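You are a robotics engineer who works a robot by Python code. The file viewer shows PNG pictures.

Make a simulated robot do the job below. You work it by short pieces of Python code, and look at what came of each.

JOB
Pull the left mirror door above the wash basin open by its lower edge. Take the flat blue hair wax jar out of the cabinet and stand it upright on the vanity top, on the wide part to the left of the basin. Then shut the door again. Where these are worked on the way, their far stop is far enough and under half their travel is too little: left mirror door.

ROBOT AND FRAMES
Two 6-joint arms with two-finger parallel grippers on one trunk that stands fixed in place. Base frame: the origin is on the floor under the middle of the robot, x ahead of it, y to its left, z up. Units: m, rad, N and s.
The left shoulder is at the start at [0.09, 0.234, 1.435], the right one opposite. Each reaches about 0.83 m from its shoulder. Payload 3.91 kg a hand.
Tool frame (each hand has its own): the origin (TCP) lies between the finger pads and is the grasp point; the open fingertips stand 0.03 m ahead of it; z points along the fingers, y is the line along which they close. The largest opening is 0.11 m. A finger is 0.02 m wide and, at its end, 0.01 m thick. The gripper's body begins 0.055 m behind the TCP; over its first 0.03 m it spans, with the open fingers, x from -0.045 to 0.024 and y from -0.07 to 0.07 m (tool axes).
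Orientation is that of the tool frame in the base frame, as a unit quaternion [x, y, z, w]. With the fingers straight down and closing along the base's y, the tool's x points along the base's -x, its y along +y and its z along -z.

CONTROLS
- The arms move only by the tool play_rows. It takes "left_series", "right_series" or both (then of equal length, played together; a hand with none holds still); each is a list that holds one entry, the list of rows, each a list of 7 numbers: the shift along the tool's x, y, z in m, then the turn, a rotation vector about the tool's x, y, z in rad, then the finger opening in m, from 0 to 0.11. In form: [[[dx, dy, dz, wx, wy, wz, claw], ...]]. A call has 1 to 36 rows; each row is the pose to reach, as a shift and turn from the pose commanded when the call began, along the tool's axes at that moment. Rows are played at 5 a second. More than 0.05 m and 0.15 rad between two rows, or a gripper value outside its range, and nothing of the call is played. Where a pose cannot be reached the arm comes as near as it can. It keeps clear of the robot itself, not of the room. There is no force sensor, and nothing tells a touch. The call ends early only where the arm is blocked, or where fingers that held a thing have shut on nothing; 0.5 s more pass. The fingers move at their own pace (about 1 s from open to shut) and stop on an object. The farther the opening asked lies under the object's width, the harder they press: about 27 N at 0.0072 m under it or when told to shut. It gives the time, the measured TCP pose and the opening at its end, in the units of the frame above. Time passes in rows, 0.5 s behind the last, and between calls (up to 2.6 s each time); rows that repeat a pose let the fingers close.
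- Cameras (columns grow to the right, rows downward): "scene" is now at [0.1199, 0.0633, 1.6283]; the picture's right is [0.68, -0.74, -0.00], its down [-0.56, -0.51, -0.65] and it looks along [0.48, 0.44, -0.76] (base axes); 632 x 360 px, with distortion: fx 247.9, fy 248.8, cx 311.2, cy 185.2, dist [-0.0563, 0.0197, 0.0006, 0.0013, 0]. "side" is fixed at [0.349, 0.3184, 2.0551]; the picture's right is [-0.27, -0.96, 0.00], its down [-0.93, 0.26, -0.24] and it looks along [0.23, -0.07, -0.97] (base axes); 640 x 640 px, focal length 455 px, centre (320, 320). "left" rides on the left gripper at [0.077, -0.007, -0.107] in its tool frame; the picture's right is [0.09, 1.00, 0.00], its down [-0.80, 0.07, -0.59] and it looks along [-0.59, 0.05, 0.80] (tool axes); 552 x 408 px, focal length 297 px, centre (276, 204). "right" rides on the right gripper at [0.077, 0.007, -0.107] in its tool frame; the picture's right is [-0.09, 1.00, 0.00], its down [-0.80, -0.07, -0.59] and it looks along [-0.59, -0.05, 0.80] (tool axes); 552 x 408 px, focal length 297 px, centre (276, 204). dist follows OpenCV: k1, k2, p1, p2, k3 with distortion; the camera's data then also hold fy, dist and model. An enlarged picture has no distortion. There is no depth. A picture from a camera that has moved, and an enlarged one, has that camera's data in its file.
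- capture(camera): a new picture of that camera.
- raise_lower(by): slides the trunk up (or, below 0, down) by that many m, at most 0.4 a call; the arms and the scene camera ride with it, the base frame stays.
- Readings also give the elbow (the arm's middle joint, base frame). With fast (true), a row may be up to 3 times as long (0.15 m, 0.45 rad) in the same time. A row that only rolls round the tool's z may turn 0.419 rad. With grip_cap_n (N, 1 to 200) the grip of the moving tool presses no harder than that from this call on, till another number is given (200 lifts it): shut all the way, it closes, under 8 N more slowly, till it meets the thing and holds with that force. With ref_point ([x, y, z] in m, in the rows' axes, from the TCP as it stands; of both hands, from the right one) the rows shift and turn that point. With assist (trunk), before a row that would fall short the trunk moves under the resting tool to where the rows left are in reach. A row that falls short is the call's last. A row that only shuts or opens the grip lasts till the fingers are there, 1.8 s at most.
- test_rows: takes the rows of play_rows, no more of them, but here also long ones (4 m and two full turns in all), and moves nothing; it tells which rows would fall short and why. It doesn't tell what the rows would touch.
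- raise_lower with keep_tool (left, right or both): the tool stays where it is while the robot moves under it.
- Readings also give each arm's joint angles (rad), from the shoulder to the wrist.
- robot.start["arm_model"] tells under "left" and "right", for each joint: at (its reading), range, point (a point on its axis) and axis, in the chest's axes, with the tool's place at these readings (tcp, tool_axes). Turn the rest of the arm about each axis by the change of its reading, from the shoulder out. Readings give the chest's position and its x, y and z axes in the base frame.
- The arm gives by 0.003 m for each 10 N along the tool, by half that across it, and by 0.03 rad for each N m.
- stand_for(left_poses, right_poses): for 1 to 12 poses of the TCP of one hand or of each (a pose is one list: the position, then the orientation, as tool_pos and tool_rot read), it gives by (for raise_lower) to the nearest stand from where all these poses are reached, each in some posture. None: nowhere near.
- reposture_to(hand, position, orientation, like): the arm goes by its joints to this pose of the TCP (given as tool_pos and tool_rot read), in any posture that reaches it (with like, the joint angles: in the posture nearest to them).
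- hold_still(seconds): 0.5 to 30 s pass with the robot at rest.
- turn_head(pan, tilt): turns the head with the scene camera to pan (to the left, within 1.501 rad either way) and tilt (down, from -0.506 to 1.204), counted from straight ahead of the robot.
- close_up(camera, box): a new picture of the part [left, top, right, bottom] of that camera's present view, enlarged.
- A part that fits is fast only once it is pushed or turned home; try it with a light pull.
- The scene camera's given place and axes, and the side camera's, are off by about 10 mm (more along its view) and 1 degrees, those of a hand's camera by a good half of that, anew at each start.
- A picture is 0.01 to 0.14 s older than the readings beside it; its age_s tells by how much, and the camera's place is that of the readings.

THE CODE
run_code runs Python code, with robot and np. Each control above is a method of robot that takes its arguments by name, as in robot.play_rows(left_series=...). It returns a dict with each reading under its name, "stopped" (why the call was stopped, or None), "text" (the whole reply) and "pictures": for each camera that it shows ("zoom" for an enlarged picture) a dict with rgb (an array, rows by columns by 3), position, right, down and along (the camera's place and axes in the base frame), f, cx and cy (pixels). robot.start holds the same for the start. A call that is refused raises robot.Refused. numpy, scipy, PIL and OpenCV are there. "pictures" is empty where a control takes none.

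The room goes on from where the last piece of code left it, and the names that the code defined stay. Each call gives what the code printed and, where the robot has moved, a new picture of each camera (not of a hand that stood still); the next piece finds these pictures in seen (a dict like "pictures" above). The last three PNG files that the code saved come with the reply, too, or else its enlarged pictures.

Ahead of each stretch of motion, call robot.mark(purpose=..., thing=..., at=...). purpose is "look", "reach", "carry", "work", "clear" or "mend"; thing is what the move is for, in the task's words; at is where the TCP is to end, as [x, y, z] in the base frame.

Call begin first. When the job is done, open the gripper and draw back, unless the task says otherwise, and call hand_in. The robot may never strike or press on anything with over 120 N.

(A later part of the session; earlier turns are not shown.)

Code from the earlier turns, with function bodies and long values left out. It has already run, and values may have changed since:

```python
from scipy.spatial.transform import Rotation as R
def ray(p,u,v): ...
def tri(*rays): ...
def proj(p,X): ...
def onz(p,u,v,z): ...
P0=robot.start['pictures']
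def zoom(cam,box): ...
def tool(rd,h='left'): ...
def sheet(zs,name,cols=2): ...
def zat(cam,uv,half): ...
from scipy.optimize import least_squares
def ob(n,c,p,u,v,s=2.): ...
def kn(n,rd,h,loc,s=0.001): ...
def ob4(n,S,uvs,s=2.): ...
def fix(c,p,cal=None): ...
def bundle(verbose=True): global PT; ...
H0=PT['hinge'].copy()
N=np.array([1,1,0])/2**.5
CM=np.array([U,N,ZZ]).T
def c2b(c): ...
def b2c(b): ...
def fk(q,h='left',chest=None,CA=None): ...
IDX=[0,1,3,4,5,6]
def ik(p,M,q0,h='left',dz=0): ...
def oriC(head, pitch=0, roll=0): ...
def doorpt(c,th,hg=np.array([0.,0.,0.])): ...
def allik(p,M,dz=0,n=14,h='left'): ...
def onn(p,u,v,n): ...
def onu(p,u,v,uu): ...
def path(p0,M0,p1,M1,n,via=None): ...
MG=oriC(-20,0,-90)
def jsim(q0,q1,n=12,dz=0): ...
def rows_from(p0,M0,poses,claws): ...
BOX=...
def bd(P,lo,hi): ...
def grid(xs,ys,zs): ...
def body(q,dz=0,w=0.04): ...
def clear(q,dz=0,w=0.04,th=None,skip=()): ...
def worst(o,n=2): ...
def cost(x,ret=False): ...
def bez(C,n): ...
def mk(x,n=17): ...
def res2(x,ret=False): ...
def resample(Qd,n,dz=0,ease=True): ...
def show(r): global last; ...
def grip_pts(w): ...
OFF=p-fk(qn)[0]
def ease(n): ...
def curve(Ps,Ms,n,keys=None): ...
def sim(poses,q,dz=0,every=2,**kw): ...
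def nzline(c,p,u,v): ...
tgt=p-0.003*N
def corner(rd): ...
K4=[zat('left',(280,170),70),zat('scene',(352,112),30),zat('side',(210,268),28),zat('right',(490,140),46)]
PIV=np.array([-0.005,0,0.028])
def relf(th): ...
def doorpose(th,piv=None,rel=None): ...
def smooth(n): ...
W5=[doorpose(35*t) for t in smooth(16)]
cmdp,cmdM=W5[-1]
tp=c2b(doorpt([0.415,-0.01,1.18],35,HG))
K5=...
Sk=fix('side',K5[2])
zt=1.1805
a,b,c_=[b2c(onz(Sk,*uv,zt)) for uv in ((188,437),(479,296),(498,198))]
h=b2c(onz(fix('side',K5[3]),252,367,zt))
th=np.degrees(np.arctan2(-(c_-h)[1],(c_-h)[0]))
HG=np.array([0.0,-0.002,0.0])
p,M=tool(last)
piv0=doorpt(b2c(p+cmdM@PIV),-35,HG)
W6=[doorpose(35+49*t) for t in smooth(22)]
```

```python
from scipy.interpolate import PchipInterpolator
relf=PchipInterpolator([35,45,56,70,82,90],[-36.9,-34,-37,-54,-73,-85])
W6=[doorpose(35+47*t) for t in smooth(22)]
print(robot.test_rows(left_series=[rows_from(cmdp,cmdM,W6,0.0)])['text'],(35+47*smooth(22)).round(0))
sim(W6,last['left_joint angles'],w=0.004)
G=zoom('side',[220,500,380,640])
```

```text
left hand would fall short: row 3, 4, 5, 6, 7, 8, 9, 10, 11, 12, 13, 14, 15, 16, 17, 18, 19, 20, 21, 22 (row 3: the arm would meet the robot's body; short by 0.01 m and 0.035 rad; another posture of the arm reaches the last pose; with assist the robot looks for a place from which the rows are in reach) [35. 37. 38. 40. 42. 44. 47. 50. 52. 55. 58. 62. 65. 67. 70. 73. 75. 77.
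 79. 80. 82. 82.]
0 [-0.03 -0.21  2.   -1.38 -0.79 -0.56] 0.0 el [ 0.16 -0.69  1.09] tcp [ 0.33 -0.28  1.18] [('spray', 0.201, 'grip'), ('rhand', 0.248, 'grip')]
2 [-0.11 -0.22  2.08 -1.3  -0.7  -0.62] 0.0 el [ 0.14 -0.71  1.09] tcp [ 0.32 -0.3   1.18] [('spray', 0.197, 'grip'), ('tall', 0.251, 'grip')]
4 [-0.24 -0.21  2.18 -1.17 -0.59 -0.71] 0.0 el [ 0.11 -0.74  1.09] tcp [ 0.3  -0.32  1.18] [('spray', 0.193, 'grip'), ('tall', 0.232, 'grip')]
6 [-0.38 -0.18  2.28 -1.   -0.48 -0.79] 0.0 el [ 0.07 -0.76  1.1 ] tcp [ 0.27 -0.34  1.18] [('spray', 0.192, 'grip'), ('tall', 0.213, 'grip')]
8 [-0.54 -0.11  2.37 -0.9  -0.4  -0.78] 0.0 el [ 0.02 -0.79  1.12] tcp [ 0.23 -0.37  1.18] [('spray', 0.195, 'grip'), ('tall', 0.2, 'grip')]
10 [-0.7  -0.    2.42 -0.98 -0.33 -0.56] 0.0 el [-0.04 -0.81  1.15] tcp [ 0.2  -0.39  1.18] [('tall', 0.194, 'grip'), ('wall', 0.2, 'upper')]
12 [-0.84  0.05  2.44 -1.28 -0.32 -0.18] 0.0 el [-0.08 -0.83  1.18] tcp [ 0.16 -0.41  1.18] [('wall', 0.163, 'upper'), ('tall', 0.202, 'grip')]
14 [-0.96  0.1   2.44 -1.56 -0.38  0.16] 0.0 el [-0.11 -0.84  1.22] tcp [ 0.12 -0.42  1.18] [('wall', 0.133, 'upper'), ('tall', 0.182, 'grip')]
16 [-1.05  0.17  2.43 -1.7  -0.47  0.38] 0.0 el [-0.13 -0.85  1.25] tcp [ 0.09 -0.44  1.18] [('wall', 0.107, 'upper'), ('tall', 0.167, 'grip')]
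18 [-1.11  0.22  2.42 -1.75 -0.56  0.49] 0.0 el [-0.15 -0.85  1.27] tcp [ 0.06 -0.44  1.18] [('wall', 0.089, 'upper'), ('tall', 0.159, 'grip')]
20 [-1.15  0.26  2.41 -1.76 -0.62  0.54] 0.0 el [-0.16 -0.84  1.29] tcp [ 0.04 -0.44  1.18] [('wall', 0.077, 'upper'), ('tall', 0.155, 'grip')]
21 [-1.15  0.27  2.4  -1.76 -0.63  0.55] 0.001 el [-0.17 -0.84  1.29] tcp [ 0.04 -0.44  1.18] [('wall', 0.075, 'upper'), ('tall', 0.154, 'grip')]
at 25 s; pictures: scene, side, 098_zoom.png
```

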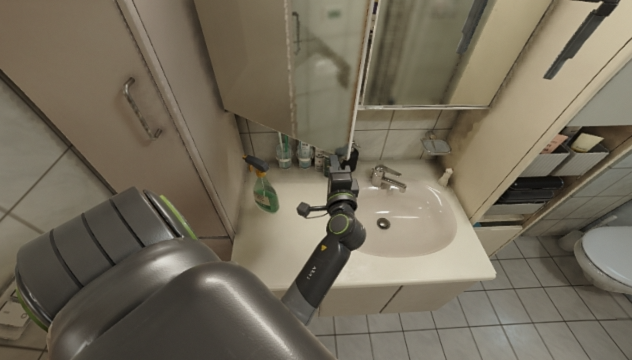

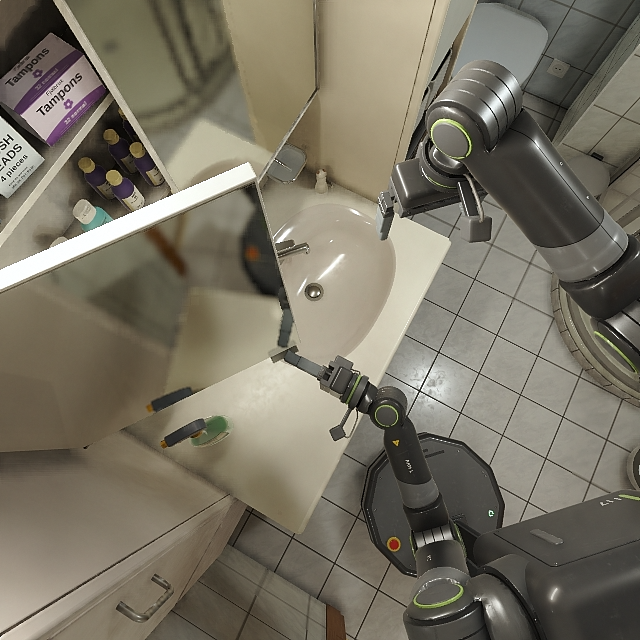

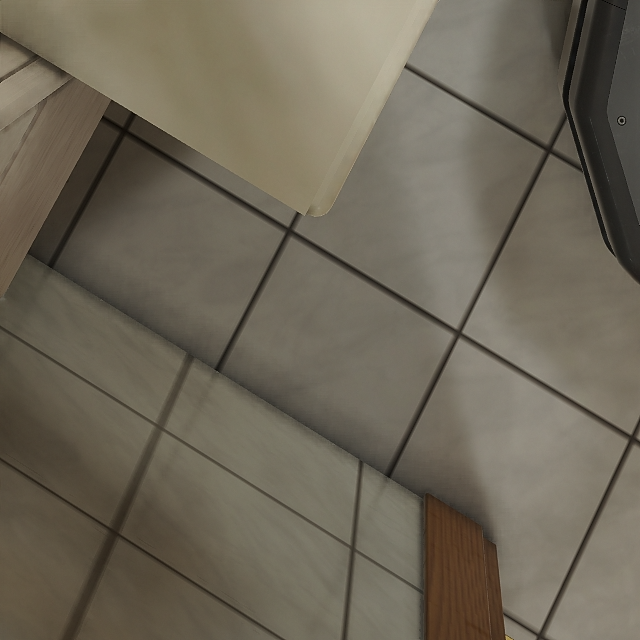

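```python
Gk=fix('side',G);print('wall',b2c(onz(Gk,220,372,0)),b2c(onz(Gk,428,493,0)),b2c(onz(Gk,484,530,0)))
ths=35+46*smooth(22);print(ths.round(0))
for rl in ([-36.9,-31,-27,-30,-48,-70],[-36.9,-29,-22,-24,-45,-70],[-36.9,-27,-16,-15,-35,-68],[-36.9,-27,-16,-15,-30,-55]):
    relf=PchipInterpolator([35,40,47,56,70,82],rl)
    W6=[doorpose(t) for t in ths]
    print(rl,robot.test_rows(left_series=[rows_from(cmdp,cmdM,W6,0.0)])['text'])
    sim(W6,last['left_joint angles'],w=0.004,every=3)
```

```text
wall [-0.3433 -0.4684  0.    ] [-0.3371 -0.7073  0.    ] [-0.3389 -0.7722  0.    ]
[35. 36. 38. 40. 42. 44. 47. 49. 52. 55. 58. 61. 64. 67. 69. 72. 74. 76.
 78. 80. 81. 81.]
[-36.9, -31, -27, -30, -48, -70] every row is in reach
0 [-0.04 -0.21  2.   -1.37 -0.78 -0.57] 0.0 el [ 0.15 -0.69  1.09] tcp [ 0.33 -0.28  1.18] [('spray', 0.201, 'grip'), ('rhand', 0.248, 'grip')]
3 [-0.19 -0.18  2.15 -1.14 -0.61 -0.71] 0.0 el [ 0.11 -0.72  1.09] tcp [ 0.31 -0.3   1.18] [('spray', 0.195, 'grip'), ('tall', 0.232, 'grip')]
6 [-0.4  -0.05  2.3  -0.8  -0.46 -0.85] 0.0 el [ 0.03 -0.74  1.1 ] tcp [ 0.27 -0.34  1.18] [('spray', 0.191, 'grip'), ('tall', 0.194, 'grip')]
9 [-0.63  0.1   2.39 -0.81 -0.35 -0.66] 0.0 el [-0.06 -0.77  1.14] tcp [ 0.21 -0.37  1.18] [('tall', 0.175, 'grip'), ('wall', 0.183, 'upper')]
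12 [-0.85  0.21  2.43 -1.3  -0.31 -0.05] 0.0 el [-0.12 -0.8   1.2 ] tcp [ 0.16 -0.41  1.18] [('wall', 0.119, 'upper'), ('tall', 0.186, 'grip')]
15 [-1.02  0.26  2.42 -1.69 -0.42  0.41] 0.0 el [-0.15 -0.82  1.25] tcp [ 0.1  -0.43  1.18] [('wall', 0.086, 'upper'), ('tall', 0.175, 'grip')]
18 [-1.12  0.31  2.4  -1.8  -0.55  0.58] 0.0 el [-0.17 -0.83  1.28] tcp [ 0.06 -0.44  1.18] [('wall', 0.068, 'upper'), ('tall', 0.16, 'grip')]
21 [-1.15  0.32  2.39 -1.79 -0.62  0.61] 0.003 el [-0.18 -0.83  1.29] tcp [ 0.04 -0.44  1.18] [('wall', 0.063, 'upper'), ('tall', 0.154, 'grip')]
[-36.9, -29, -22, -24, -45, -70] every row is in reach
0 [-0.04 -0.21  2.   -1.37 -0.78 -0.57] 0.0 el [ 0.15 -0.69  1.09] tcp [ 0.33 -0.28  1.18] [('spray', 0.201, 'grip'), ('rhand', 0.248, 'grip')]
3 [-0.2  -0.15  2.16 -1.08 -0.6  -0.74] 0.0 el [ 0.1  -0.71  1.09] tcp [ 0.31 -0.3   1.18] [('spray', 0.195, 'grip'), ('tall', 0.227, 'grip')]
6 [-0.42  0.05  2.31 -0.68 -0.44 -0.87] 0.0 el [-0.   -0.73  1.1 ] tcp [ 0.26 -0.34  1.18] [('tall', 0.181, 'grip'), ('spray', 0.191, 'grip')]
9 [-0.65  0.24  2.39 -0.79 -0.32 -0.56] 0.0 el [-0.1  -0.74  1.15] tcp [ 0.21 -0.37  1.18] [('wall', 0.144, 'upper'), ('tall', 0.159, 'grip')]
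12 [-0.87  0.33  2.41 -1.39 -0.31  0.13] 0.0 el [-0.15 -0.77  1.21] tcp [ 0.16 -0.4   1.18] [('wall', 0.089, 'upper'), ('tall', 0.172, 'grip')]
15 [-1.03  0.32  2.41 -1.73 -0.43  0.49] 0.0 el [-0.17 -0.81  1.26] tcp [ 0.1  -0.43  1.18] [('wall', 0.071, 'upper'), ('tall', 0.175, 'grip')]
18 [-1.13  0.33  2.4  -1.81 -0.56  0.61] 0.0 el [-0.18 -0.82  1.29] tcp [ 0.06 -0.44  1.18] [('wall', 0.062, 'upper'), ('tall', 0.16, 'grip')]
21 [-1.15  0.32  2.39 -1.8  -0.62  0.61] 0.003 el [-0.18 -0.83  1.29] tcp [ 0.04 -0.44  1.18] [('wall', 0.062, 'upper'), ('tall', 0.154, 'grip')]
[-36.9, -27, -16, -15, -35, -68] left hand would fall short: row 21, 22 (row 21: joint 1 at its end (1 is at the shoulder); short by 0.008 m and 0.035 rad; the last pose is in reach with the trunk moved by -0.55 m; with assist the robot looks for a place from which the rows are in reach)
0 [-0.04 -0.21  2.01 -1.36 -0.78 -0.57] 0.0 el [ 0.15 -0.69  1.09] tcp [ 0.33 -0.28  1.18] [('spray', 0.201, 'grip'), ('rhand', 0.248, 'grip')]
3 [-0.21 -0.13  2.17 -1.03 -0.59 -0.76] 0.0 el [ 0.09 -0.71  1.09] tcp [ 0.3  -0.3   1.18] [('spray', 0.195, 'grip'), ('tall', 0.222, 'grip')]
6 [-0.44  0.17  2.31 -0.57 -0.41 -0.85] 0.0 el [-0.04 -0.7   1.11] tcp [ 0.26 -0.34  1.18] [('tall', 0.166, 'grip'), ('spray', 0.19, 'grip')]
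9 [-0.67  0.44  2.36 -0.9  -0.25 -0.28] 0.0 el [-0.14 -0.7   1.18] tcp [ 0.21 -0.37  1.18] [('wall', 0.095, 'upper'), ('tall', 0.135, 'grip')]
12 [-0.9   0.57  2.37 -1.71 -0.32  0.61] 0.0 el [-0.2  -0.71  1.25] tcp [ 0.15 -0.4   1.18] [('wall', 0.039, 'upper'), ('tall', 0.142, 'grip')]
15 [-1.07  0.54  2.37 -1.91 -0.47  0.79] 0.0 el [-0.21 -0.76  1.29] tcp [ 0.1  -0.42  1.18] [('wall', 0.027, 'upper'), ('tall', 0.175, 'grip')]
18 [-1.15  0.45  2.37 -1.89 -0.58  0.76] 0.002 el [-0.2  -0.8   1.31] tcp [ 0.06 -0.44  1.18] [('wall', 0.037, 'upper'), ('tall', 0.158, 'grip')]
21 [-1.15  0.38  2.37 -1.83 -0.62  0.68] 0.008 el [-0.19 -0.82  1.3 ] tcp [ 0.04 -0.44  1.18] [('wall', 0.051, 'upper'), ('tall', 0.152, 'grip')]
[-36.9, -27, -16, -15, -30, -55] left hand would fall short: row 19, 20, 21, 22 (row 19: joint 1 at its end (1 is at the shoulder); short by 0.014 m and 0.035 rad; the last pose is in reach with the trunk moved by -0.6 m; with assist the robot looks for a place from which the rows are in reach)
0 [-0.04 -0.21  2.01 -1.36 -0.78 -0.57] 0.0 el [ 0.15 -0.69  1.09] tcp [ 0.33 -0.28  1.18] [('spray', 0.201, 'grip'), ('rhand', 0.248, 'grip')]
3 [-0.21 -0.13  2.17 -1.03 -0.59 -0.76] 0.0 el [ 0.09 -0.71  1.09] tcp [ 0.3  -0.3   1.18] [('spray', 0.195, 'grip'), ('tall', 0.222, 'grip')]
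6 [-0.44  0.17  2.31 -0.57 -0.41 -0.85] 0.0 el [-0.04 -0.7   1.11] tcp [ 0.26 -0.34  1.18] [('tall', 0.166, 'grip'), ('spray', 0.19, 'grip')]
9 [-0.67  0.44  2.36 -0.9  -0.25 -0.28] 0.0 el [-0.14 -0.7   1.18] tcp [ 0.21 -0.37  1.18] [('wall', 0.095, 'upper'), ('tall', 0.135, 'grip')]
12 [-0.91  0.61  2.35 -1.78 -0.33  0.71] 0.0 el [-0.21 -0.7   1.26] tcp [ 0.15 -0.4   1.18] [('wall', 0.031, 'upper'), ('tall', 0.136, 'grip')]
15 [-1.09  0.67  2.33 -2.02 -0.52  0.98] 0.0 el [-0.23 -0.72  1.32] tcp [ 0.1  -0.42  1.18] [('wall', 0.008, 'upper'), ('handle', 0.162, 'grip')]
18 [-1.15  0.62  2.3  -2.05 -0.62  1.  ] 0.013 el [-0.23 -0.75  1.33] tcp [ 0.06 -0.43  1.18] [('wall', 0.01, 'upper'), ('tall', 0.156, 'grip')]
21 [-1.15  0.57  2.28 -2.02 -0.65  0.97] 0.023 el [-0.22 -0.76  1.32] tcp [ 0.04 -0.44  1.18] [('wall', 0.016, 'upper'), ('tall', 0.147, 'grip')]
at 25 s; pictures: scene, side
```

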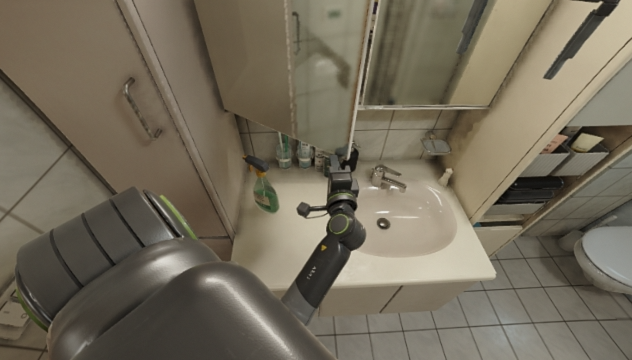

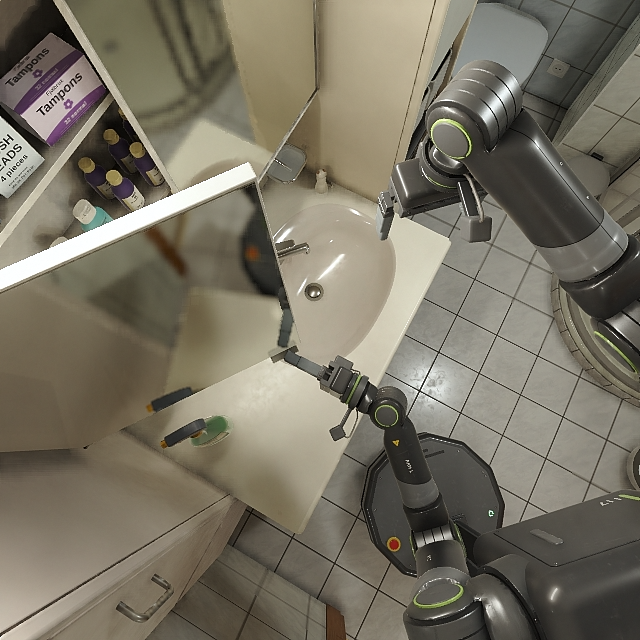

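```python
BOX['wall']=([-2,-3,0],[-0.315,1,3])
relf=PchipInterpolator([35,40,47,56,70,82],[-36.9,-31,-27,-30,-49,-72])
W6=[doorpose(t) for t in 35+37*smooth(20)]
rw=rows_from(cmdp,cmdM,W6,0.0);t=robot.test_rows(left_series=[rw])['text'];print(t)
if 'every row' in t:
    show(robot.play_rows(left_series=[rw]));cmdp,cmdM=W6[-1];print(b2c(cmdp))
    tp=c2b(doorpt([0.415,-0.01,1.18],72,HG))
    K6=[zat('left',(280,170),70),zat('scene',proj(fix('scene',P0['scene']),tp),40),zoom('side',[0,0,440,440]),zoom('scene',[220,0,400,130])]
    sheet(K6,'a.png')
```

```text
every row is in reach
stopped None tcp [ 0.1044 -0.429   1.1796] z [ 0.339  0.941 -0.002] y [0.003 0.001 1.   ] w 0.004 q [-1.019, 0.223, 0.0, 2.428, -1.702, -0.408, 0.394] el [-0.144 -0.829  1.246] chest [0.0062, 0.005, 1.4312] t 30.1
[ 0.1047 -0.428   1.179 ]
at 30 s; pictures: scene, left, side, a.png
```

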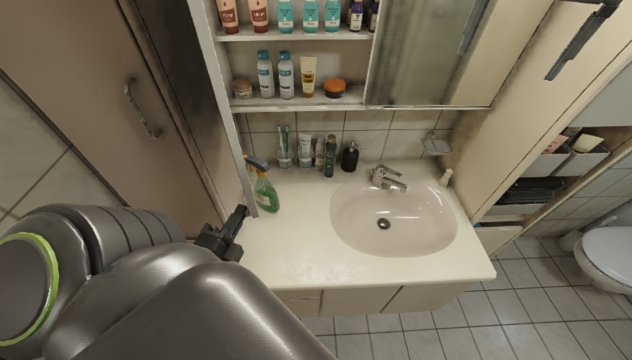

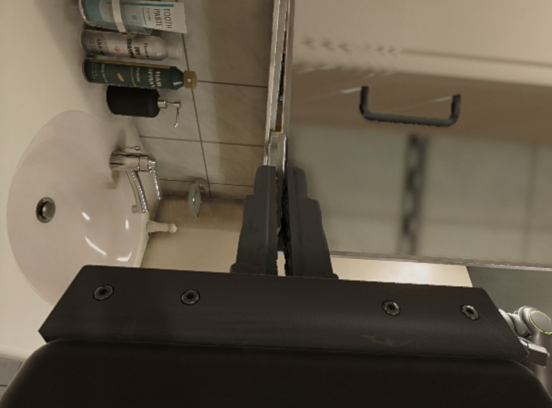

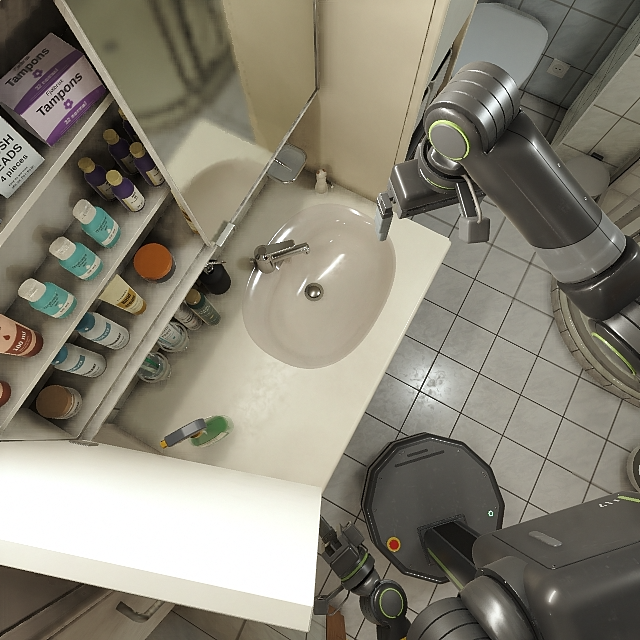

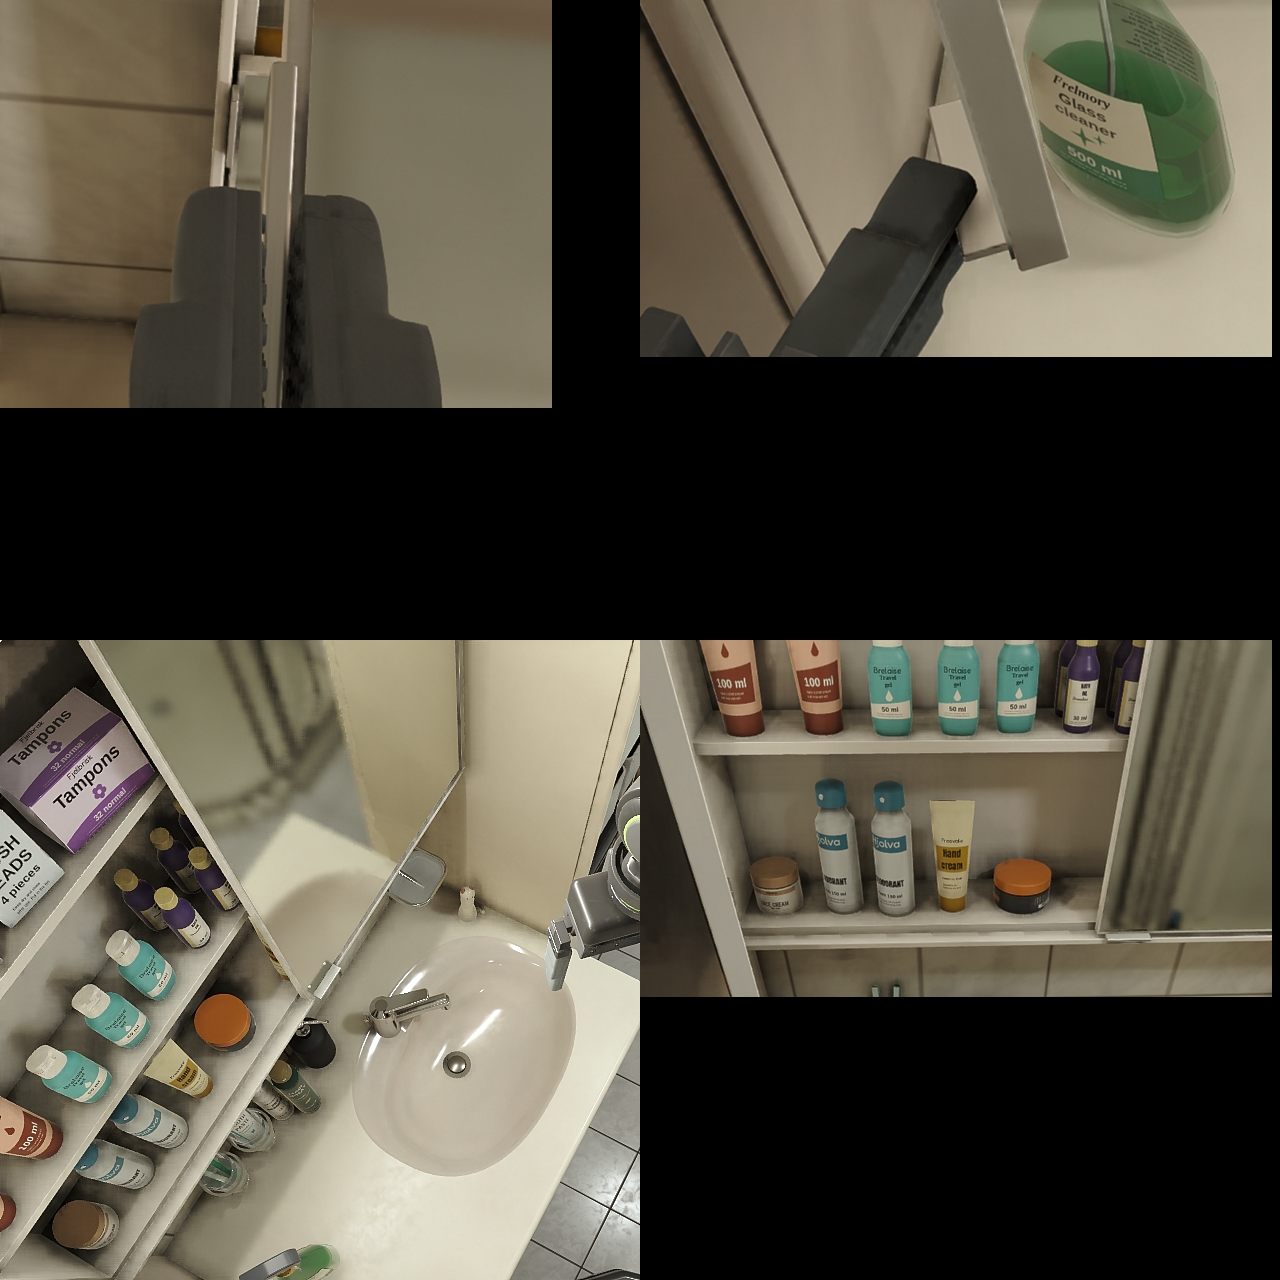

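```python
J=[zoom('scene',[313,75,357,100]),zoom('side',[124,234,184,294]),zoom('scene',[222,75,266,100]),robot.capture(camera='right')['pictures']['right']]
for j in J[:3]: j['rgb']=np.clip(255*(j['rgb']/255.)**0.7,0,255).astype(np.uint8)
sheet(J,'a.png')
```

```text
at 30 s; pictures: a.png
```

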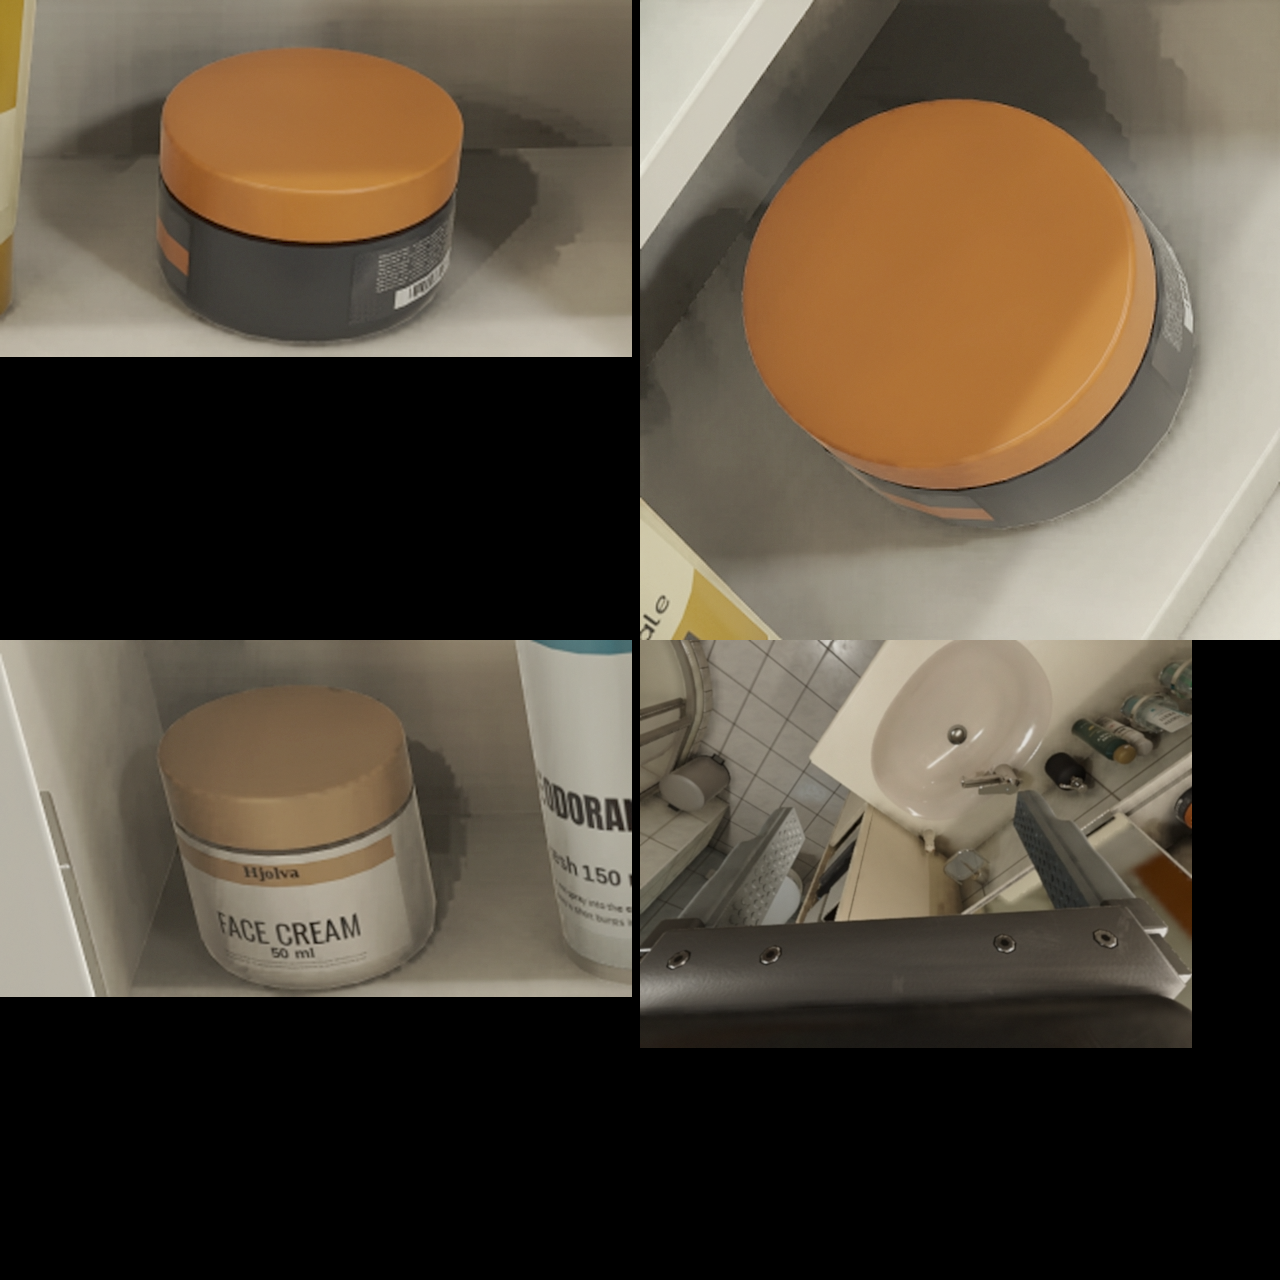

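```python
robot.mark(purpose='look',thing='hair wax jar',at=[float(x) for x in cmdp])
show(robot.turn_head(pan=0.76,tilt=0.42))
sc=robot.capture(camera='scene')['pictures']['scene']
f=fix('scene',sc);a=proj(f,c2b([0,0,1.85]));b=proj(f,c2b([0.47,0,1.56]));print(a,b)
J2=[zoom('scene',[200,0,400,114]),zoom('scene',[200,70,400,184]),zoom('scene',[215,135,395,237])]
for j in J2: j['rgb']=np.clip(255*(j['rgb']/255.)**0.75,0,255).astype(np.uint8)
sheet(J2,'a.png')
print(J[0]['rgb'][270:310,230:330].mean((0,1)),J[0]['rgb'][320:350,480:600].mean((0,1)))
```

```text
stopped None tcp [ 0.1043 -0.4291  1.1796] z [ 0.336  0.942 -0.003] y [0.002 0.002 1.   ] w 0.004 q [-1.019, 0.22, 0.0, 2.428, -1.698, -0.408, 0.389] el [-0.143 -0.831  1.239] chest [0.0061, 0.0049, 1.4312] t 31.4
[199.4783  -3.4507] [381.8218 119.9388]
[67.7583 65.493  60.2903] [190.0342 183.2644 168.6969]
at 31 s; pictures: scene, side, a.png
```

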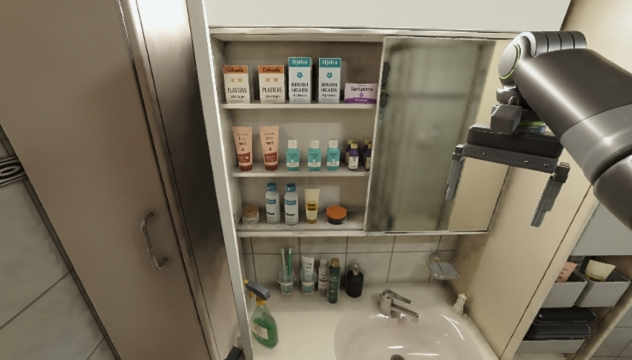

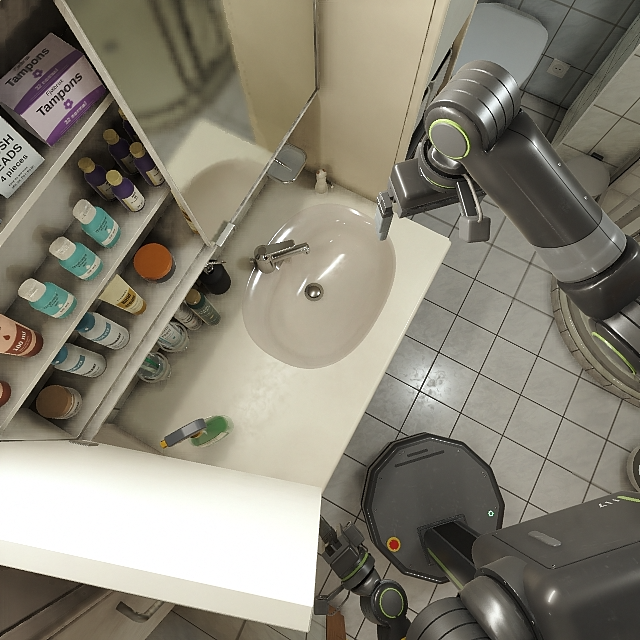

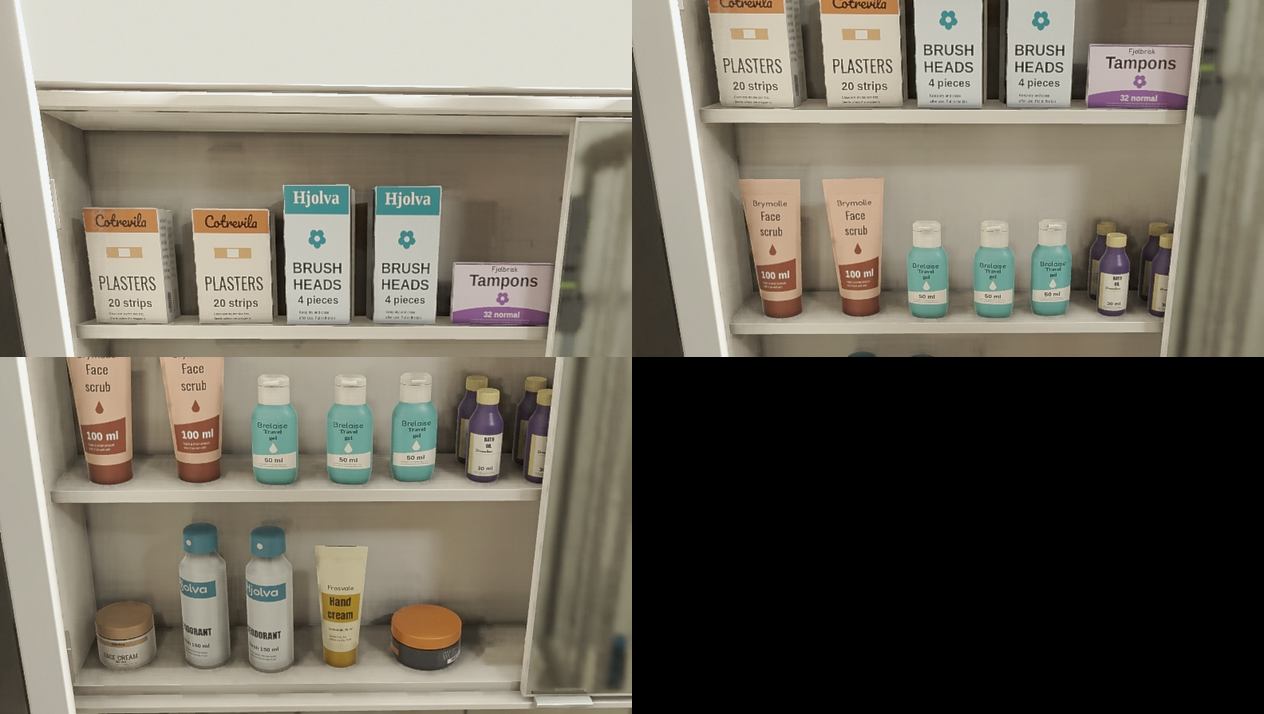

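```python
A=fix('scene',J[0]);B=fix('side',J[1])
top,e=tri(ray(A,312,119),ray(B,938-640,283));print('lid top',b2c(top),e)
zt=top[2]
pts=np.array([b2c(onz(B,u-640,v,zt))[:2] for u,v in ((742,300),(950,99),(1133,260),(900,467),(800,160),(1080,150),(780,400),(1060,405))])
s=least_squares(lambda x:np.linalg.norm(pts-x[:2],axis=1)-x[2],[0.35,0.06,0.03]);print('circle side',s.x,s.fun)
pts=np.array([b2c(onz(A,u,v,zt))[:2] for u,v in ((161,120),(463,125),(305,47),(315,192))])
s2=least_squares(lambda x:np.linalg.norm(pts-x[:2],axis=1)-x[2],[0.35,0.06,0.03]);print('circle scene',s2.x,s2.fun)
ju,jn,jr=s.x
print('front lid low',onn(A,312,241,jn-jr),'bottom',onn(A,305,340,jn-jr+0.002))
C=fix('scene',J2[2]);Sd=fix('side',K6[2])
# shelf front edges: lines along u seen by two cameras
def line_nz(r1,r2):
    (o1,d1),(o2,d2)=[(b2c(o)[1:],(CM.T@d)[1:]) for o,d in (r1,r2)]
    t=np.linalg.solve(np.array([d1,-d2]).T,o2-o1);return o1+t[0]*d1
Y=[zoom('side',[90,170,240,320]),zoom('scene',[290,160,430,240])];sheet(Y,'a.png')
print('tube top',b2c(tri(ray(C,315,546-357),ray(Sd,143,1075-640))[0]),b2c(tri(ray(C,368,546-357),ray(Sd,170,1039-640))[0]))
```

```text
lid top [0.3637 0.0672 1.228 ] [0.0001667004192595473, 0.0001667004192596025]
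circle side [0.3639 0.068  0.0357] [-0.0002 -0.      0.0006  0.0008  0.0004 -0.0004 -0.0005 -0.0006]
circle scene [0.3638 0.0679 0.036 ] [ 0.0002  0.0002 -0.0002 -0.0002]
front lid low [0.3612 0.0323 1.2158] bottom [0.3618 0.0343 1.1893]
tube top [0.2482 0.0593 1.3179] [0.3002 0.0565 1.3189]
at 31 s; pictures: a.png
```

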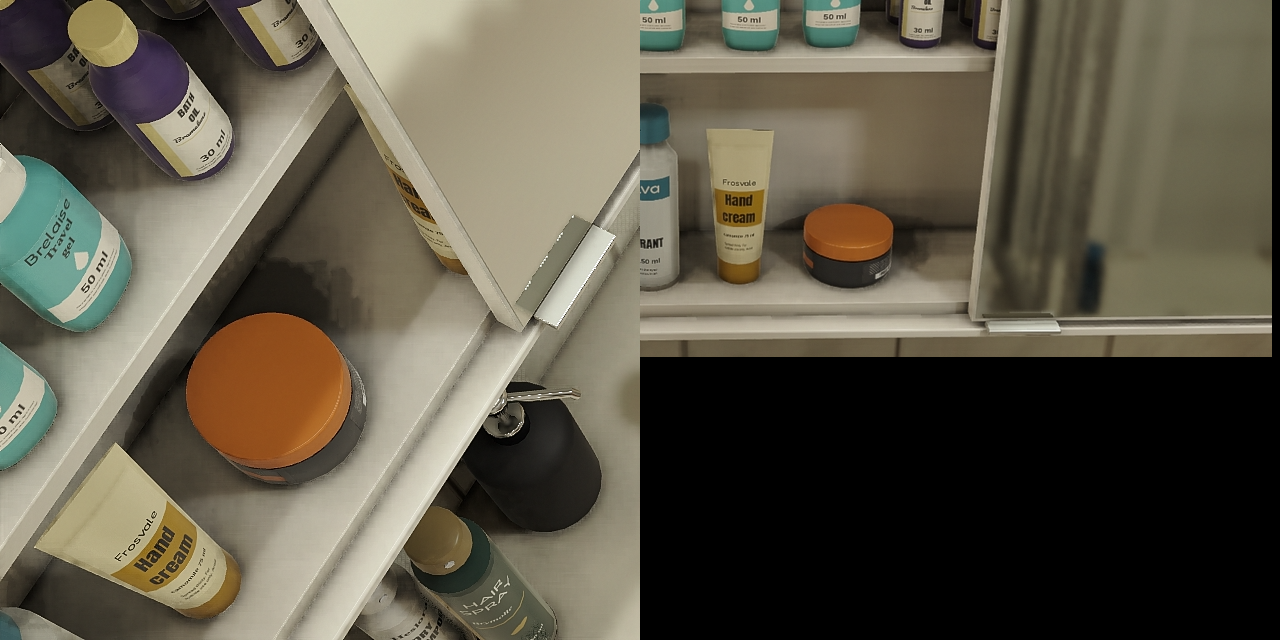

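```python
Ys=fix('side',Y[0]);Yc=fix('scene',Y[1])
print('bottom shelf edge',line_nz(ray(Ys,398,450),ray(Yc,260,303)),'upper top',line_nz(ray(Ys,200,256),ray(Yc,200,57)),'upper low',line_nz(ray(Ys,200,281),ray(Yc,200,72)))
print('right door edge',b2c(onz(Ys,524,332,1.180)),b2c(onz(Ys,496,319,1.180)),'back',b2c(onz(Yc,290,227,1.189)),'tube',onn(Yc,120,270,0.058),onn(Yc,126,220,0.058),onn(Yc,134,131,0.058),'jar',onn(Yc,164,226,0.068),onn(Yc,253,226,0.068))
def grip_pts(w):
    return np.vstack([grid([-.01,.01],[-w/2-.01,-w/2,w/2,w/2+.01],[.03,.015]),grid([-.011,.011],[-w/2-.016,-w/2,w/2,w/2+.016],[0.005,-.01,-.025,-.05]),
      grid([-.024,.024],[-.07,-.035,0,.035,.07],[-.055,-.07,-.085,-.11]),grid([-.047],[-.018,0,.018],[-.057,-.075,-.092]),grid([.06,.105],[-.027,.013],[-.097,-.135])])
def body(q,dz=0,w=0.04):
    a,T,pts=fk(q,chest=np.array(robot.start['chest position'])+[0,0,dz])
    g=a+grip_pts(w)@T.T
    ax=(pts[2]-pts[1]);ax/=np.linalg.norm(ax);ss=np.linspace(0,0.3,13)
    up=pts[1]+ss[:,None]*ax;fo=np.linspace(pts[4],pts[5],8)
    P=np.vstack([g,up,[pts[3]],fo,[pts[6]]])+OFF;r=np.r_[np.zeros(len(g)),np.interp(ss,[0,0.05,0.15,0.18,0.3],[.075,.065,.05,.044,.044]),0.058,np.linspace(.046,.038,7),.052,.045]
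    lab=['grip']*len(g)+['upper']*13+['elbow']+['fore']*7+['wrist']*2
    return (P-H0)@CM,r,lab
BOX.pop('cab',None)
BOX.update(shelf0=([0,0.015,1.168],[0.91,1,1.189]),strip=([0,-0.007,1.168],[0.91,1,1.177]),shelf1=([0,0.02,1.355],[0.91,1,1.8]),rdoor=([0.453,-0.003,1.177],[0.91,0.015,1.8]),cback=([0,0.125,1.168],[0.91,1,1.8]),tube=([0.02,0.04,1.18],[0.296,0.08,1.26]),tube2=([0.02,0.048,1.18],[0.301,0.07,1.32]))
def clear(q,dz=0,w=0.04,th=None,skip=()):
    P,r,lab=body(q,dz,w);out={}
    B=dict(BOX);B['rhand']=([0.47,-0.48,1.47+dz],[0.64,-0.29,1.78+dz])
    for k,(lo,hi) in B.items():
        if k in skip: continue
        d=bd(P,lo,hi)-r;i=d.argmin();out[k]=(d[i],lab[i])
    if th is not None:
        Pd=doorpt(P,-th,HG)
        d=bd(Pd,[0,-0.003,1.177],[0.451,0.015,1.8])-r;i=d.argmin();out['door']=(d[i],lab[i])
        if 'tab' not in skip:
            d=bd(Pd,[0.384,-0.017,1.177],[0.44,0,1.181])-r;i=d.argmin();out['tab']=(d[i],lab[i])
    return out
OFF=np.array([0.006,0.003,-0.002])
JAR=np.array([0.364,0.068,1.189])
def jarpose(hd,pt,base=JAR,h=0.031,ahead=0.012):
    M=oriC(hd,pt,0);hz=np.array([np.sin(np.radians(hd)),np.cos(np.radians(hd)),0])
    return c2b(np.array(base)+[0,0,h]-ahead*hz),M
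for dz in (0,-0.2,-0.3,-0.35,-0.4,-0.45):
  for hd in (-8,0,8):
    p,M=jarpose(hd,24)
    q,e,pts=ik(p-OFF,M,[0.9,0.6,0,1.0,-0.5,-1.2,-2.3],dz=dz)
    print(dz,hd,q[IDX].round(2),round(e,3),b2c(pts[3]).round(2),[(round(min(clear(q,dz,.09,th)[k][0] for k in('door','tab')),3)) for th in (72,76,80)],worst(clear(q,dz,.09),3))
```

```text
bottom shelf edge [0.0155 1.1865] upper top [0.0294 1.3888] upper low [0.0313 1.3764]
right door edge [ 0.4551 -0.0024  1.18  ] [0.4544 0.0133 1.18  ] back [0.446  0.1298 1.189 ] tube [0.2922 0.058  1.1913] [0.2963 0.058  1.2381] [0.3011 0.058  1.3168] jar [0.3281 0.068  1.2266] [0.4009 0.068  1.2259]
0 -8 [ 0.87  0.48  0.85 -0.51 -1.01 -2.13] 0.0 [ 0.21 -0.35  1.26] [np.float64(-0.023), np.float64(0.002), np.float64(0.029)] [('tube2', 0.003, 'grip'), ('shelf1', 0.008, 'grip'), ('tube', 0.008, 'grip')]
0 0 [ 0.81  0.52  0.96 -0.36 -0.94 -2.28] 0.0 [ 0.19 -0.35  1.25] [np.float64(-0.039), np.float64(-0.013), np.float64(0.014)] [('tube2', 0.002, 'grip'), ('tube', 0.007, 'grip'), ('shelf0', 0.01, 'grip')]
0 8 [ 0.75  0.56  1.02 -0.18 -0.86 -2.42] 0.0 [ 0.16 -0.35  1.24] [np.float64(-0.051), np.float64(-0.028), np.float64(-0.001)] [('tube2', -0.001, 'grip'), ('tube', 0.003, 'grip'), ('shelf1', 0.006, 'grip')]
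-0.2 -8 [ 1.13  0.59  0.98 -0.35 -1.3  -2.43] 0.0 [ 0.23 -0.32  1.15] [np.float64(-0.017), np.float64(0.006), np.float64(0.03)] [('tube2', 0.003, 'grip'), ('shelf1', 0.008, 'grip'), ('tube', 0.008, 'grip')]
-0.2 0 [ 1.08  0.64  1.07 -0.18 -1.26 -2.53] 0.0 [ 0.2  -0.31  1.14] [np.float64(-0.027), np.float64(-0.008), np.float64(0.019)] [('tube2', 0.002, 'grip'), ('tube', 0.007, 'grip'), ('shelf0', 0.01, 'grip')]
-0.2 8 [ 1.03  0.69  1.13 -0.01 -1.21 -2.64] 0.0 [ 0.18 -0.31  1.14] [np.float64(-0.029), np.float64(-0.021), np.float64(0.007)] [('tube2', -0.001, 'grip'), ('tube', 0.003, 'grip'), ('shelf1', 0.006, 'grip')]
-0.3 -8 [ 1.36  0.61  0.84 -0.35 -1.35 -2.53] 0.0 [ 0.25 -0.31  1.13] [np.float64(0.021), np.float64(0.034), np.float64(0.049)] [('tube2', 0.003, 'grip'), ('shelf1', 0.008, 'grip'), ('tube', 0.008, 'grip')]
-0.3 0 [ 1.3   0.66  0.95 -0.18 -1.33 -2.64] 0.0 [ 0.23 -0.3   1.12] [np.float64(0.022), np.float64(0.031), np.float64(0.044)] [('tube2', 0.002, 'grip'), ('tube', 0.007, 'grip'), ('shelf0', 0.01, 'grip')]
-0.3 8 [ 1.26  0.72  1.02 -0.   -1.3  -2.74] 0.0 [ 0.2  -0.3   1.11] [np.float64(0.023), np.float64(0.028), np.float64(0.039)] [('tube2', -0.001, 'grip'), ('tube', 0.003, 'grip'), ('shelf1', 0.006, 'grip')]
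-0.35 -8 [ 1.5   0.62  0.71 -0.37 -1.33 -2.56] 0.0 [ 0.26 -0.31  1.13] [np.float64(0.043), np.float64(0.056), np.float64(0.07)] [('tube2', 0.003, 'grip'), ('shelf1', 0.008, 'grip'), ('tube', 0.008, 'grip')]
-0.35 0 [ 1.44  0.67  0.83 -0.2  -1.33 -2.69] 0.0 [ 0.24 -0.31  1.11] [np.float64(0.047), np.float64(0.056), np.float64(0.068)] [('tube2', 0.002, 'grip'), ('tube', 0.007, 'grip'), ('shelf0', 0.01, 'grip')]
-0.35 8 [ 1.39  0.72  0.9  -0.02 -1.31 -2.8 ] 0.0 [ 0.22 -0.3   1.1 ] [np.float64(0.049), np.float64(0.055), np.float64(0.065)] [('tube2', -0.001, 'grip'), ('tube', 0.003, 'grip'), ('shelf1', 0.006, 'grip')]
-0.4 -8 [ 1.68  0.62  0.47 -0.42 -1.26 -2.58] 0.0 [ 0.26 -0.33  1.14] [np.float64(0.057), np.float64(0.073), np.float64(0.09)] [('tube2', 0.003, 'grip'), ('shelf1', 0.008, 'grip'), ('tube', 0.008, 'grip')]
-0.4 0 [ 1.6   0.67  0.65 -0.24 -1.29 -2.72] 0.0 [ 0.25 -0.32  1.11] [np.float64(0.066), np.float64(0.078), np.float64(0.091)] [('tube2', 0.002, 'grip'), ('tube', 0.007, 'grip'), ('shelf0', 0.01, 'grip')]
-0.4 8 [ 1.55  0.71  0.74 -0.06 -1.29 -2.85] 0.0 [ 0.23 -0.31  1.1 ] [np.float64(0.07), np.float64(0.079), np.float64(0.091)] [('tube2', -0.001, 'grip'), ('tube', 0.003, 'grip'), ('shelf1', 0.006, 'grip')]
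-0.45 -8 [ 1.92  0.62  0.12 -0.52 -1.12 -2.54] 0.01 [ 0.26 -0.36  1.16] [np.float64(0.055), np.float64(0.076), np.float64(0.099)] [('tube2', -0.001, 'grip'), ('tube', 0.004, 'grip'), ('shelf0', 0.006, 'grip')]
-0.45 0 [ 1.88  0.66  0.23 -0.35 -1.12 -2.71] 0.0 [ 0.25 -0.35  1.15] [np.float64(0.058), np.float64(0.077), np.float64(0.099)] [('tube2', 0.002, 'grip'), ('tube', 0.007, 'grip'), ('shelf0', 0.01, 'grip')]
-0.45 8 [ 1.77  0.7   0.46 -0.13 -1.19 -2.88] 0.0 [ 0.24 -0.33  1.12] [np.float64(0.069), np.float64(0.089), np.float64(0.107)] [('tube2', -0.001, 'grip'), ('tube', 0.003, 'grip'), ('shelf1', 0.006, 'grip')]
at 31 s; pictures: none, as the robot has not moved
```

```python
BOX['shelf1']=([0,0.028,1.372],[0.91,1,1.8])
TH=86
relf2=PchipInterpolator([72,80,TH],[float(relf(72)),-73,-87])
W7=[doorpose(t,rel=float(relf2(t))) for t in 72+(TH-72)*smooth(9)]
q7=sim(W7,last['left_joint angles'],w=0.004)
def spl(keys,n,pv=np.zeros(3),w=None):
    # keys: (u,n,z,heading,pitch,roll) of tool point pv; smooth path through them
    K=np.array(keys,float)
    d=[max(np.linalg.norm(b[:3]-a[:3])/0.05,R.from_matrix(oriC(*a[3:]).T@oriC(*b[3:])).magnitude()/0.15) for a,b in zip(K,K[1:])]
    if w is not None: d=np.array(d)*w
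    s=np.r_[0,np.cumsum(d)];f=PchipInterpolator(s,K)
    wt=np.ones(n);k=min(3,n//2);ramp=np.array([0.3,0.6,0.85])[:k];wt[:k]=ramp;wt[n-k:]=ramp[::-1]
    out=[]
    for t in np.cumsum(wt)/wt.sum()*s[-1]:
        v=f(t);M=oriC(*v[3:]);out.append((c2b(v[:3])-M@pv,M))
    return out
def load(p,M,W):
    W=[(p,M)]+list(W)
    return round(max(np.linalg.norm(b[0]-a[0]) for a,b in zip(W,W[1:])),3),round(max(R.from_matrix(a[1].T@b[1]).magnitude() for a,b in zip(W,W[1:])),3)
pv=doorpt(piv0,TH,HG);print(pv)
keys=[[*pv,-1,0,-90],[pv[0]-0.002,pv[1]-0.028,1.179,-3,-10,-90],[pv[0]+0.01,pv[1]-0.048,1.165,-3,-13,-90],[0.09,-0.45,1.13,0,-8,-88],[0.24,-0.32,1.15,0,2,-65],[0.37,-0.14,1.21,-6,17,-22],[0.368,-0.01,1.215,0,24,0]]
W8=spl(keys,27,PIV);print(load(*W7[-1],W8))
q8=sim(W8,q7,w=0.03,th=TH,every=1)
print(robot.test_rows(left_series=[rows_from(cmdp,cmdM,W7+W8,0.03)])['text'])
```

```text
0 [-1.03  0.22  2.43 -1.7  -0.43  0.4 ] 0.0 el [-0.15 -0.83  1.25] tcp [ 0.1  -0.43  1.18] [('wall', 0.114, 'elbow'), ('tall', 0.171, 'grip')]
2 [-1.07  0.19  2.43 -1.73 -0.49  0.43] 0.0 el [-0.14 -0.85  1.26] tcp [ 0.08 -0.44  1.18] [('wall', 0.12, 'elbow'), ('tall', 0.162, 'grip')]
4 [-1.12  0.17  2.43 -1.73 -0.58  0.44] 0.0 el [-0.14 -0.86  1.27] tcp [ 0.05 -0.44  1.18] [('wall', 0.121, 'elbow'), ('tall', 0.154, 'grip')]
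6 [-1.15  0.18  2.42 -1.7  -0.68  0.45] 0.0 el [-0.14 -0.86  1.28] tcp [ 0.03 -0.45  1.18] [('wall', 0.116, 'elbow'), ('tall', 0.15, 'grip')]
8 [-1.15  0.2   2.41 -1.67 -0.74  0.44] 0.002 el [-0.15 -0.86  1.28] tcp [ 0.01 -0.45  1.18] [('wall', 0.111, 'elbow'), ('tall', 0.148, 'grip')]
[ 0.0182 -0.4202  1.179 ]
(np.float64(0.034), 0.1)
0 [-1.15  0.17  2.39 -1.76 -0.74  0.51] 0.001 el [-0.14 -0.87  1.28] tcp [ 0.01 -0.45  1.18] [('door', 0.005, 'grip'), ('tab', 0.012, 'grip')]
1 [-1.15  0.11  2.35 -1.91 -0.76  0.63] 0.001 el [-0.13 -0.88  1.28] tcp [ 0.01 -0.46  1.18] [('door', 0.007, 'grip'), ('tab', 0.012, 'grip')]
2 [-1.15  0.05  2.29 -2.1  -0.8   0.78] 0.003 el [-0.11 -0.89  1.27] tcp [ 0.01 -0.47  1.17] [('door', 0.008, 'grip'), ('tab', 0.012, 'grip')]
3 [-1.15 -0.08  2.2  -2.37 -0.84  0.98] 0.001 el [-0.07 -0.91  1.27] tcp [ 0.02 -0.5   1.16] [('door', 0.017, 'grip'), ('tab', 0.028, 'grip')]
4 [-1.1  -0.14  2.17 -2.44 -0.78  0.99] 0.0 el [-0.05 -0.92  1.25] tcp [ 0.05 -0.49  1.14] [('door', 0.017, 'grip'), ('tab', 0.027, 'grip')]
5 [-1.05 -0.2   2.16 -2.48 -0.68  0.94] 0.0 el [-0.02 -0.91  1.23] tcp [ 0.08 -0.48  1.13] [('door', 0.028, 'grip'), ('tab', 0.042, 'grip')]
6 [-1.   -0.26  2.19 -2.47 -0.58  0.84] 0.0 el [ 0.   -0.91  1.22] tcp [ 0.1  -0.47  1.13] [('door', 0.05, 'grip'), ('tab', 0.064, 'grip')]
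7 [-0.92 -0.31  2.22 -2.39 -0.5   0.64] 0.0 el [ 0.02 -0.91  1.2 ] tcp [ 0.13 -0.45  1.13] [('door', 0.072, 'grip'), ('tab', 0.088, 'grip')]
8 [-0.83 -0.34  2.24 -2.21 -0.43  0.34] 0.0 el [ 0.04 -0.89  1.19] tcp [ 0.15 -0.43  1.13] [('door', 0.083, 'grip'), ('tab', 0.094, 'grip')]
9 [-0.73 -0.34  2.25 -1.95 -0.41 -0.05] 0.0 el [ 0.06 -0.87  1.16] tcp [ 0.18 -0.41  1.14] [('door', 0.065, 'grip'), ('tab', 0.081, 'grip')]
10 [-0.61 -0.32  2.25 -1.68 -0.45 -0.44] 0.0 el [ 0.07 -0.84  1.14] tcp [ 0.2  -0.39  1.14] [('door', 0.061, 'grip'), ('tab', 0.078, 'grip')]
11 [-0.49 -0.29  2.24 -1.47 -0.52 -0.76] 0.0 el [ 0.08 -0.81  1.12] tcp [ 0.22 -0.36  1.15] [('door', 0.068, 'grip'), ('tab', 0.085, 'grip')]
12 [-0.38 -0.25  2.22 -1.32 -0.62 -1.  ] 0.0 el [ 0.09 -0.78  1.11] tcp [ 0.24 -0.34  1.15] [('door', 0.088, 'grip'), ('tab', 0.103, 'grip')]
13 [-0.27 -0.22  2.2  -1.22 -0.72 -1.2 ] 0.0 el [ 0.1  -0.75  1.1 ] tcp [ 0.26 -0.32  1.16] [('door', 0.111, 'grip'), ('tab', 0.129, 'grip')]
14 [-0.15 -0.19  2.16 -1.16 -0.83 -1.36] 0.0 el [ 0.12 -0.71  1.09] tcp [ 0.28 -0.3   1.17] [('door', 0.118, 'upper'), ('spray', 0.157, 'grip')]
15 [-0.03 -0.16  2.12 -1.11 -0.95 -1.5 ] 0.0 el [ 0.14 -0.67  1.09] tcp [ 0.31 -0.28  1.18] [('door', 0.117, 'upper'), ('spray', 0.169, 'grip')]
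16 [ 0.08 -0.11  2.06 -1.07 -1.06 -1.63] 0.0 el [ 0.16 -0.64  1.09] tcp [ 0.33 -0.26  1.19] [('door', 0.116, 'upper'), ('tab', 0.18, 'upper')]
17 [ 0.19 -0.06  2.   -1.03 -1.17 -1.73] 0.0 el [ 0.18 -0.6   1.09] tcp [ 0.34 -0.24  1.2 ] [('door', 0.116, 'upper'), ('tab', 0.162, 'upper')]
18 [ 0.29 -0.01  1.93 -0.98 -1.25 -1.82] 0.0 el [ 0.19 -0.56  1.1 ] tcp [ 0.36 -0.21  1.21] [('door', 0.115, 'upper'), ('tab', 0.147, 'upper')]
19 [ 0.36  0.05  1.86 -0.92 -1.31 -1.9 ] 0.0 el [ 0.19 -0.53  1.11] tcp [ 0.37 -0.19  1.22] [('door', 0.113, 'upper'), ('tab', 0.131, 'upper')]
20 [ 0.42  0.12  1.8  -0.84 -1.36 -1.97] 0.0 el [ 0.19 -0.5   1.12] tcp [ 0.37 -0.17  1.22] [('door', 0.097, 'upper'), ('tab', 0.116, 'upper')]
21 [ 0.47  0.2   1.74 -0.75 -1.37 -2.03] 0.0 el [ 0.19 -0.47  1.14] tcp [ 0.37 -0.14  1.23] [('door', 0.082, 'upper'), ('tab', 0.101, 'upper')]
22 [ 0.51  0.27  1.67 -0.65 -1.36 -2.1 ] 0.0 el [ 0.18 -0.45  1.15] tcp [ 0.37 -0.11  1.23] [('door', 0.07, 'upper'), ('strip', 0.085, 'grip')]
23 [ 0.55  0.34  1.59 -0.55 -1.33 -2.17] 0.0 el [ 0.17 -0.42  1.16] tcp [ 0.37 -0.08  1.23] [('door', 0.06, 'upper'), ('strip', 0.062, 'grip')]
24 [ 0.59  0.39  1.51 -0.47 -1.29 -2.24] 0.0 el [ 0.17 -0.41  1.18] tcp [ 0.37 -0.06  1.23] [('strip', 0.043, 'grip'), ('door', 0.053, 'upper')]
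25 [ 0.61  0.43  1.46 -0.41 -1.26 -2.3 ] 0.0 el [ 0.17 -0.39  1.19] tcp [ 0.37 -0.04  1.23] [('strip', 0.034, 'grip'), ('shelf0', 0.04, 'grip')]
26 [ 0.63  0.44  1.42 -0.39 -1.24 -2.33] 0.0 el [ 0.17 -0.39  1.19] tcp [ 0.37 -0.03  1.23] [('shelf0', 0.033, 'grip'), ('strip', 0.033, 'grip')]
left hand would fall short: row 14, 15, 16, 17, 18, 19, 20, 21, 22, 23, 24, 25, 26, 27, 28, 29, 30 (row 14: the arm would meet the robot's body; short by 0.014 m and 0.017 rad; another posture of the arm reaches the last pose; with assist the robot looks for a place from which the rows are in reach)
at 31 s; pictures: scene, side
```

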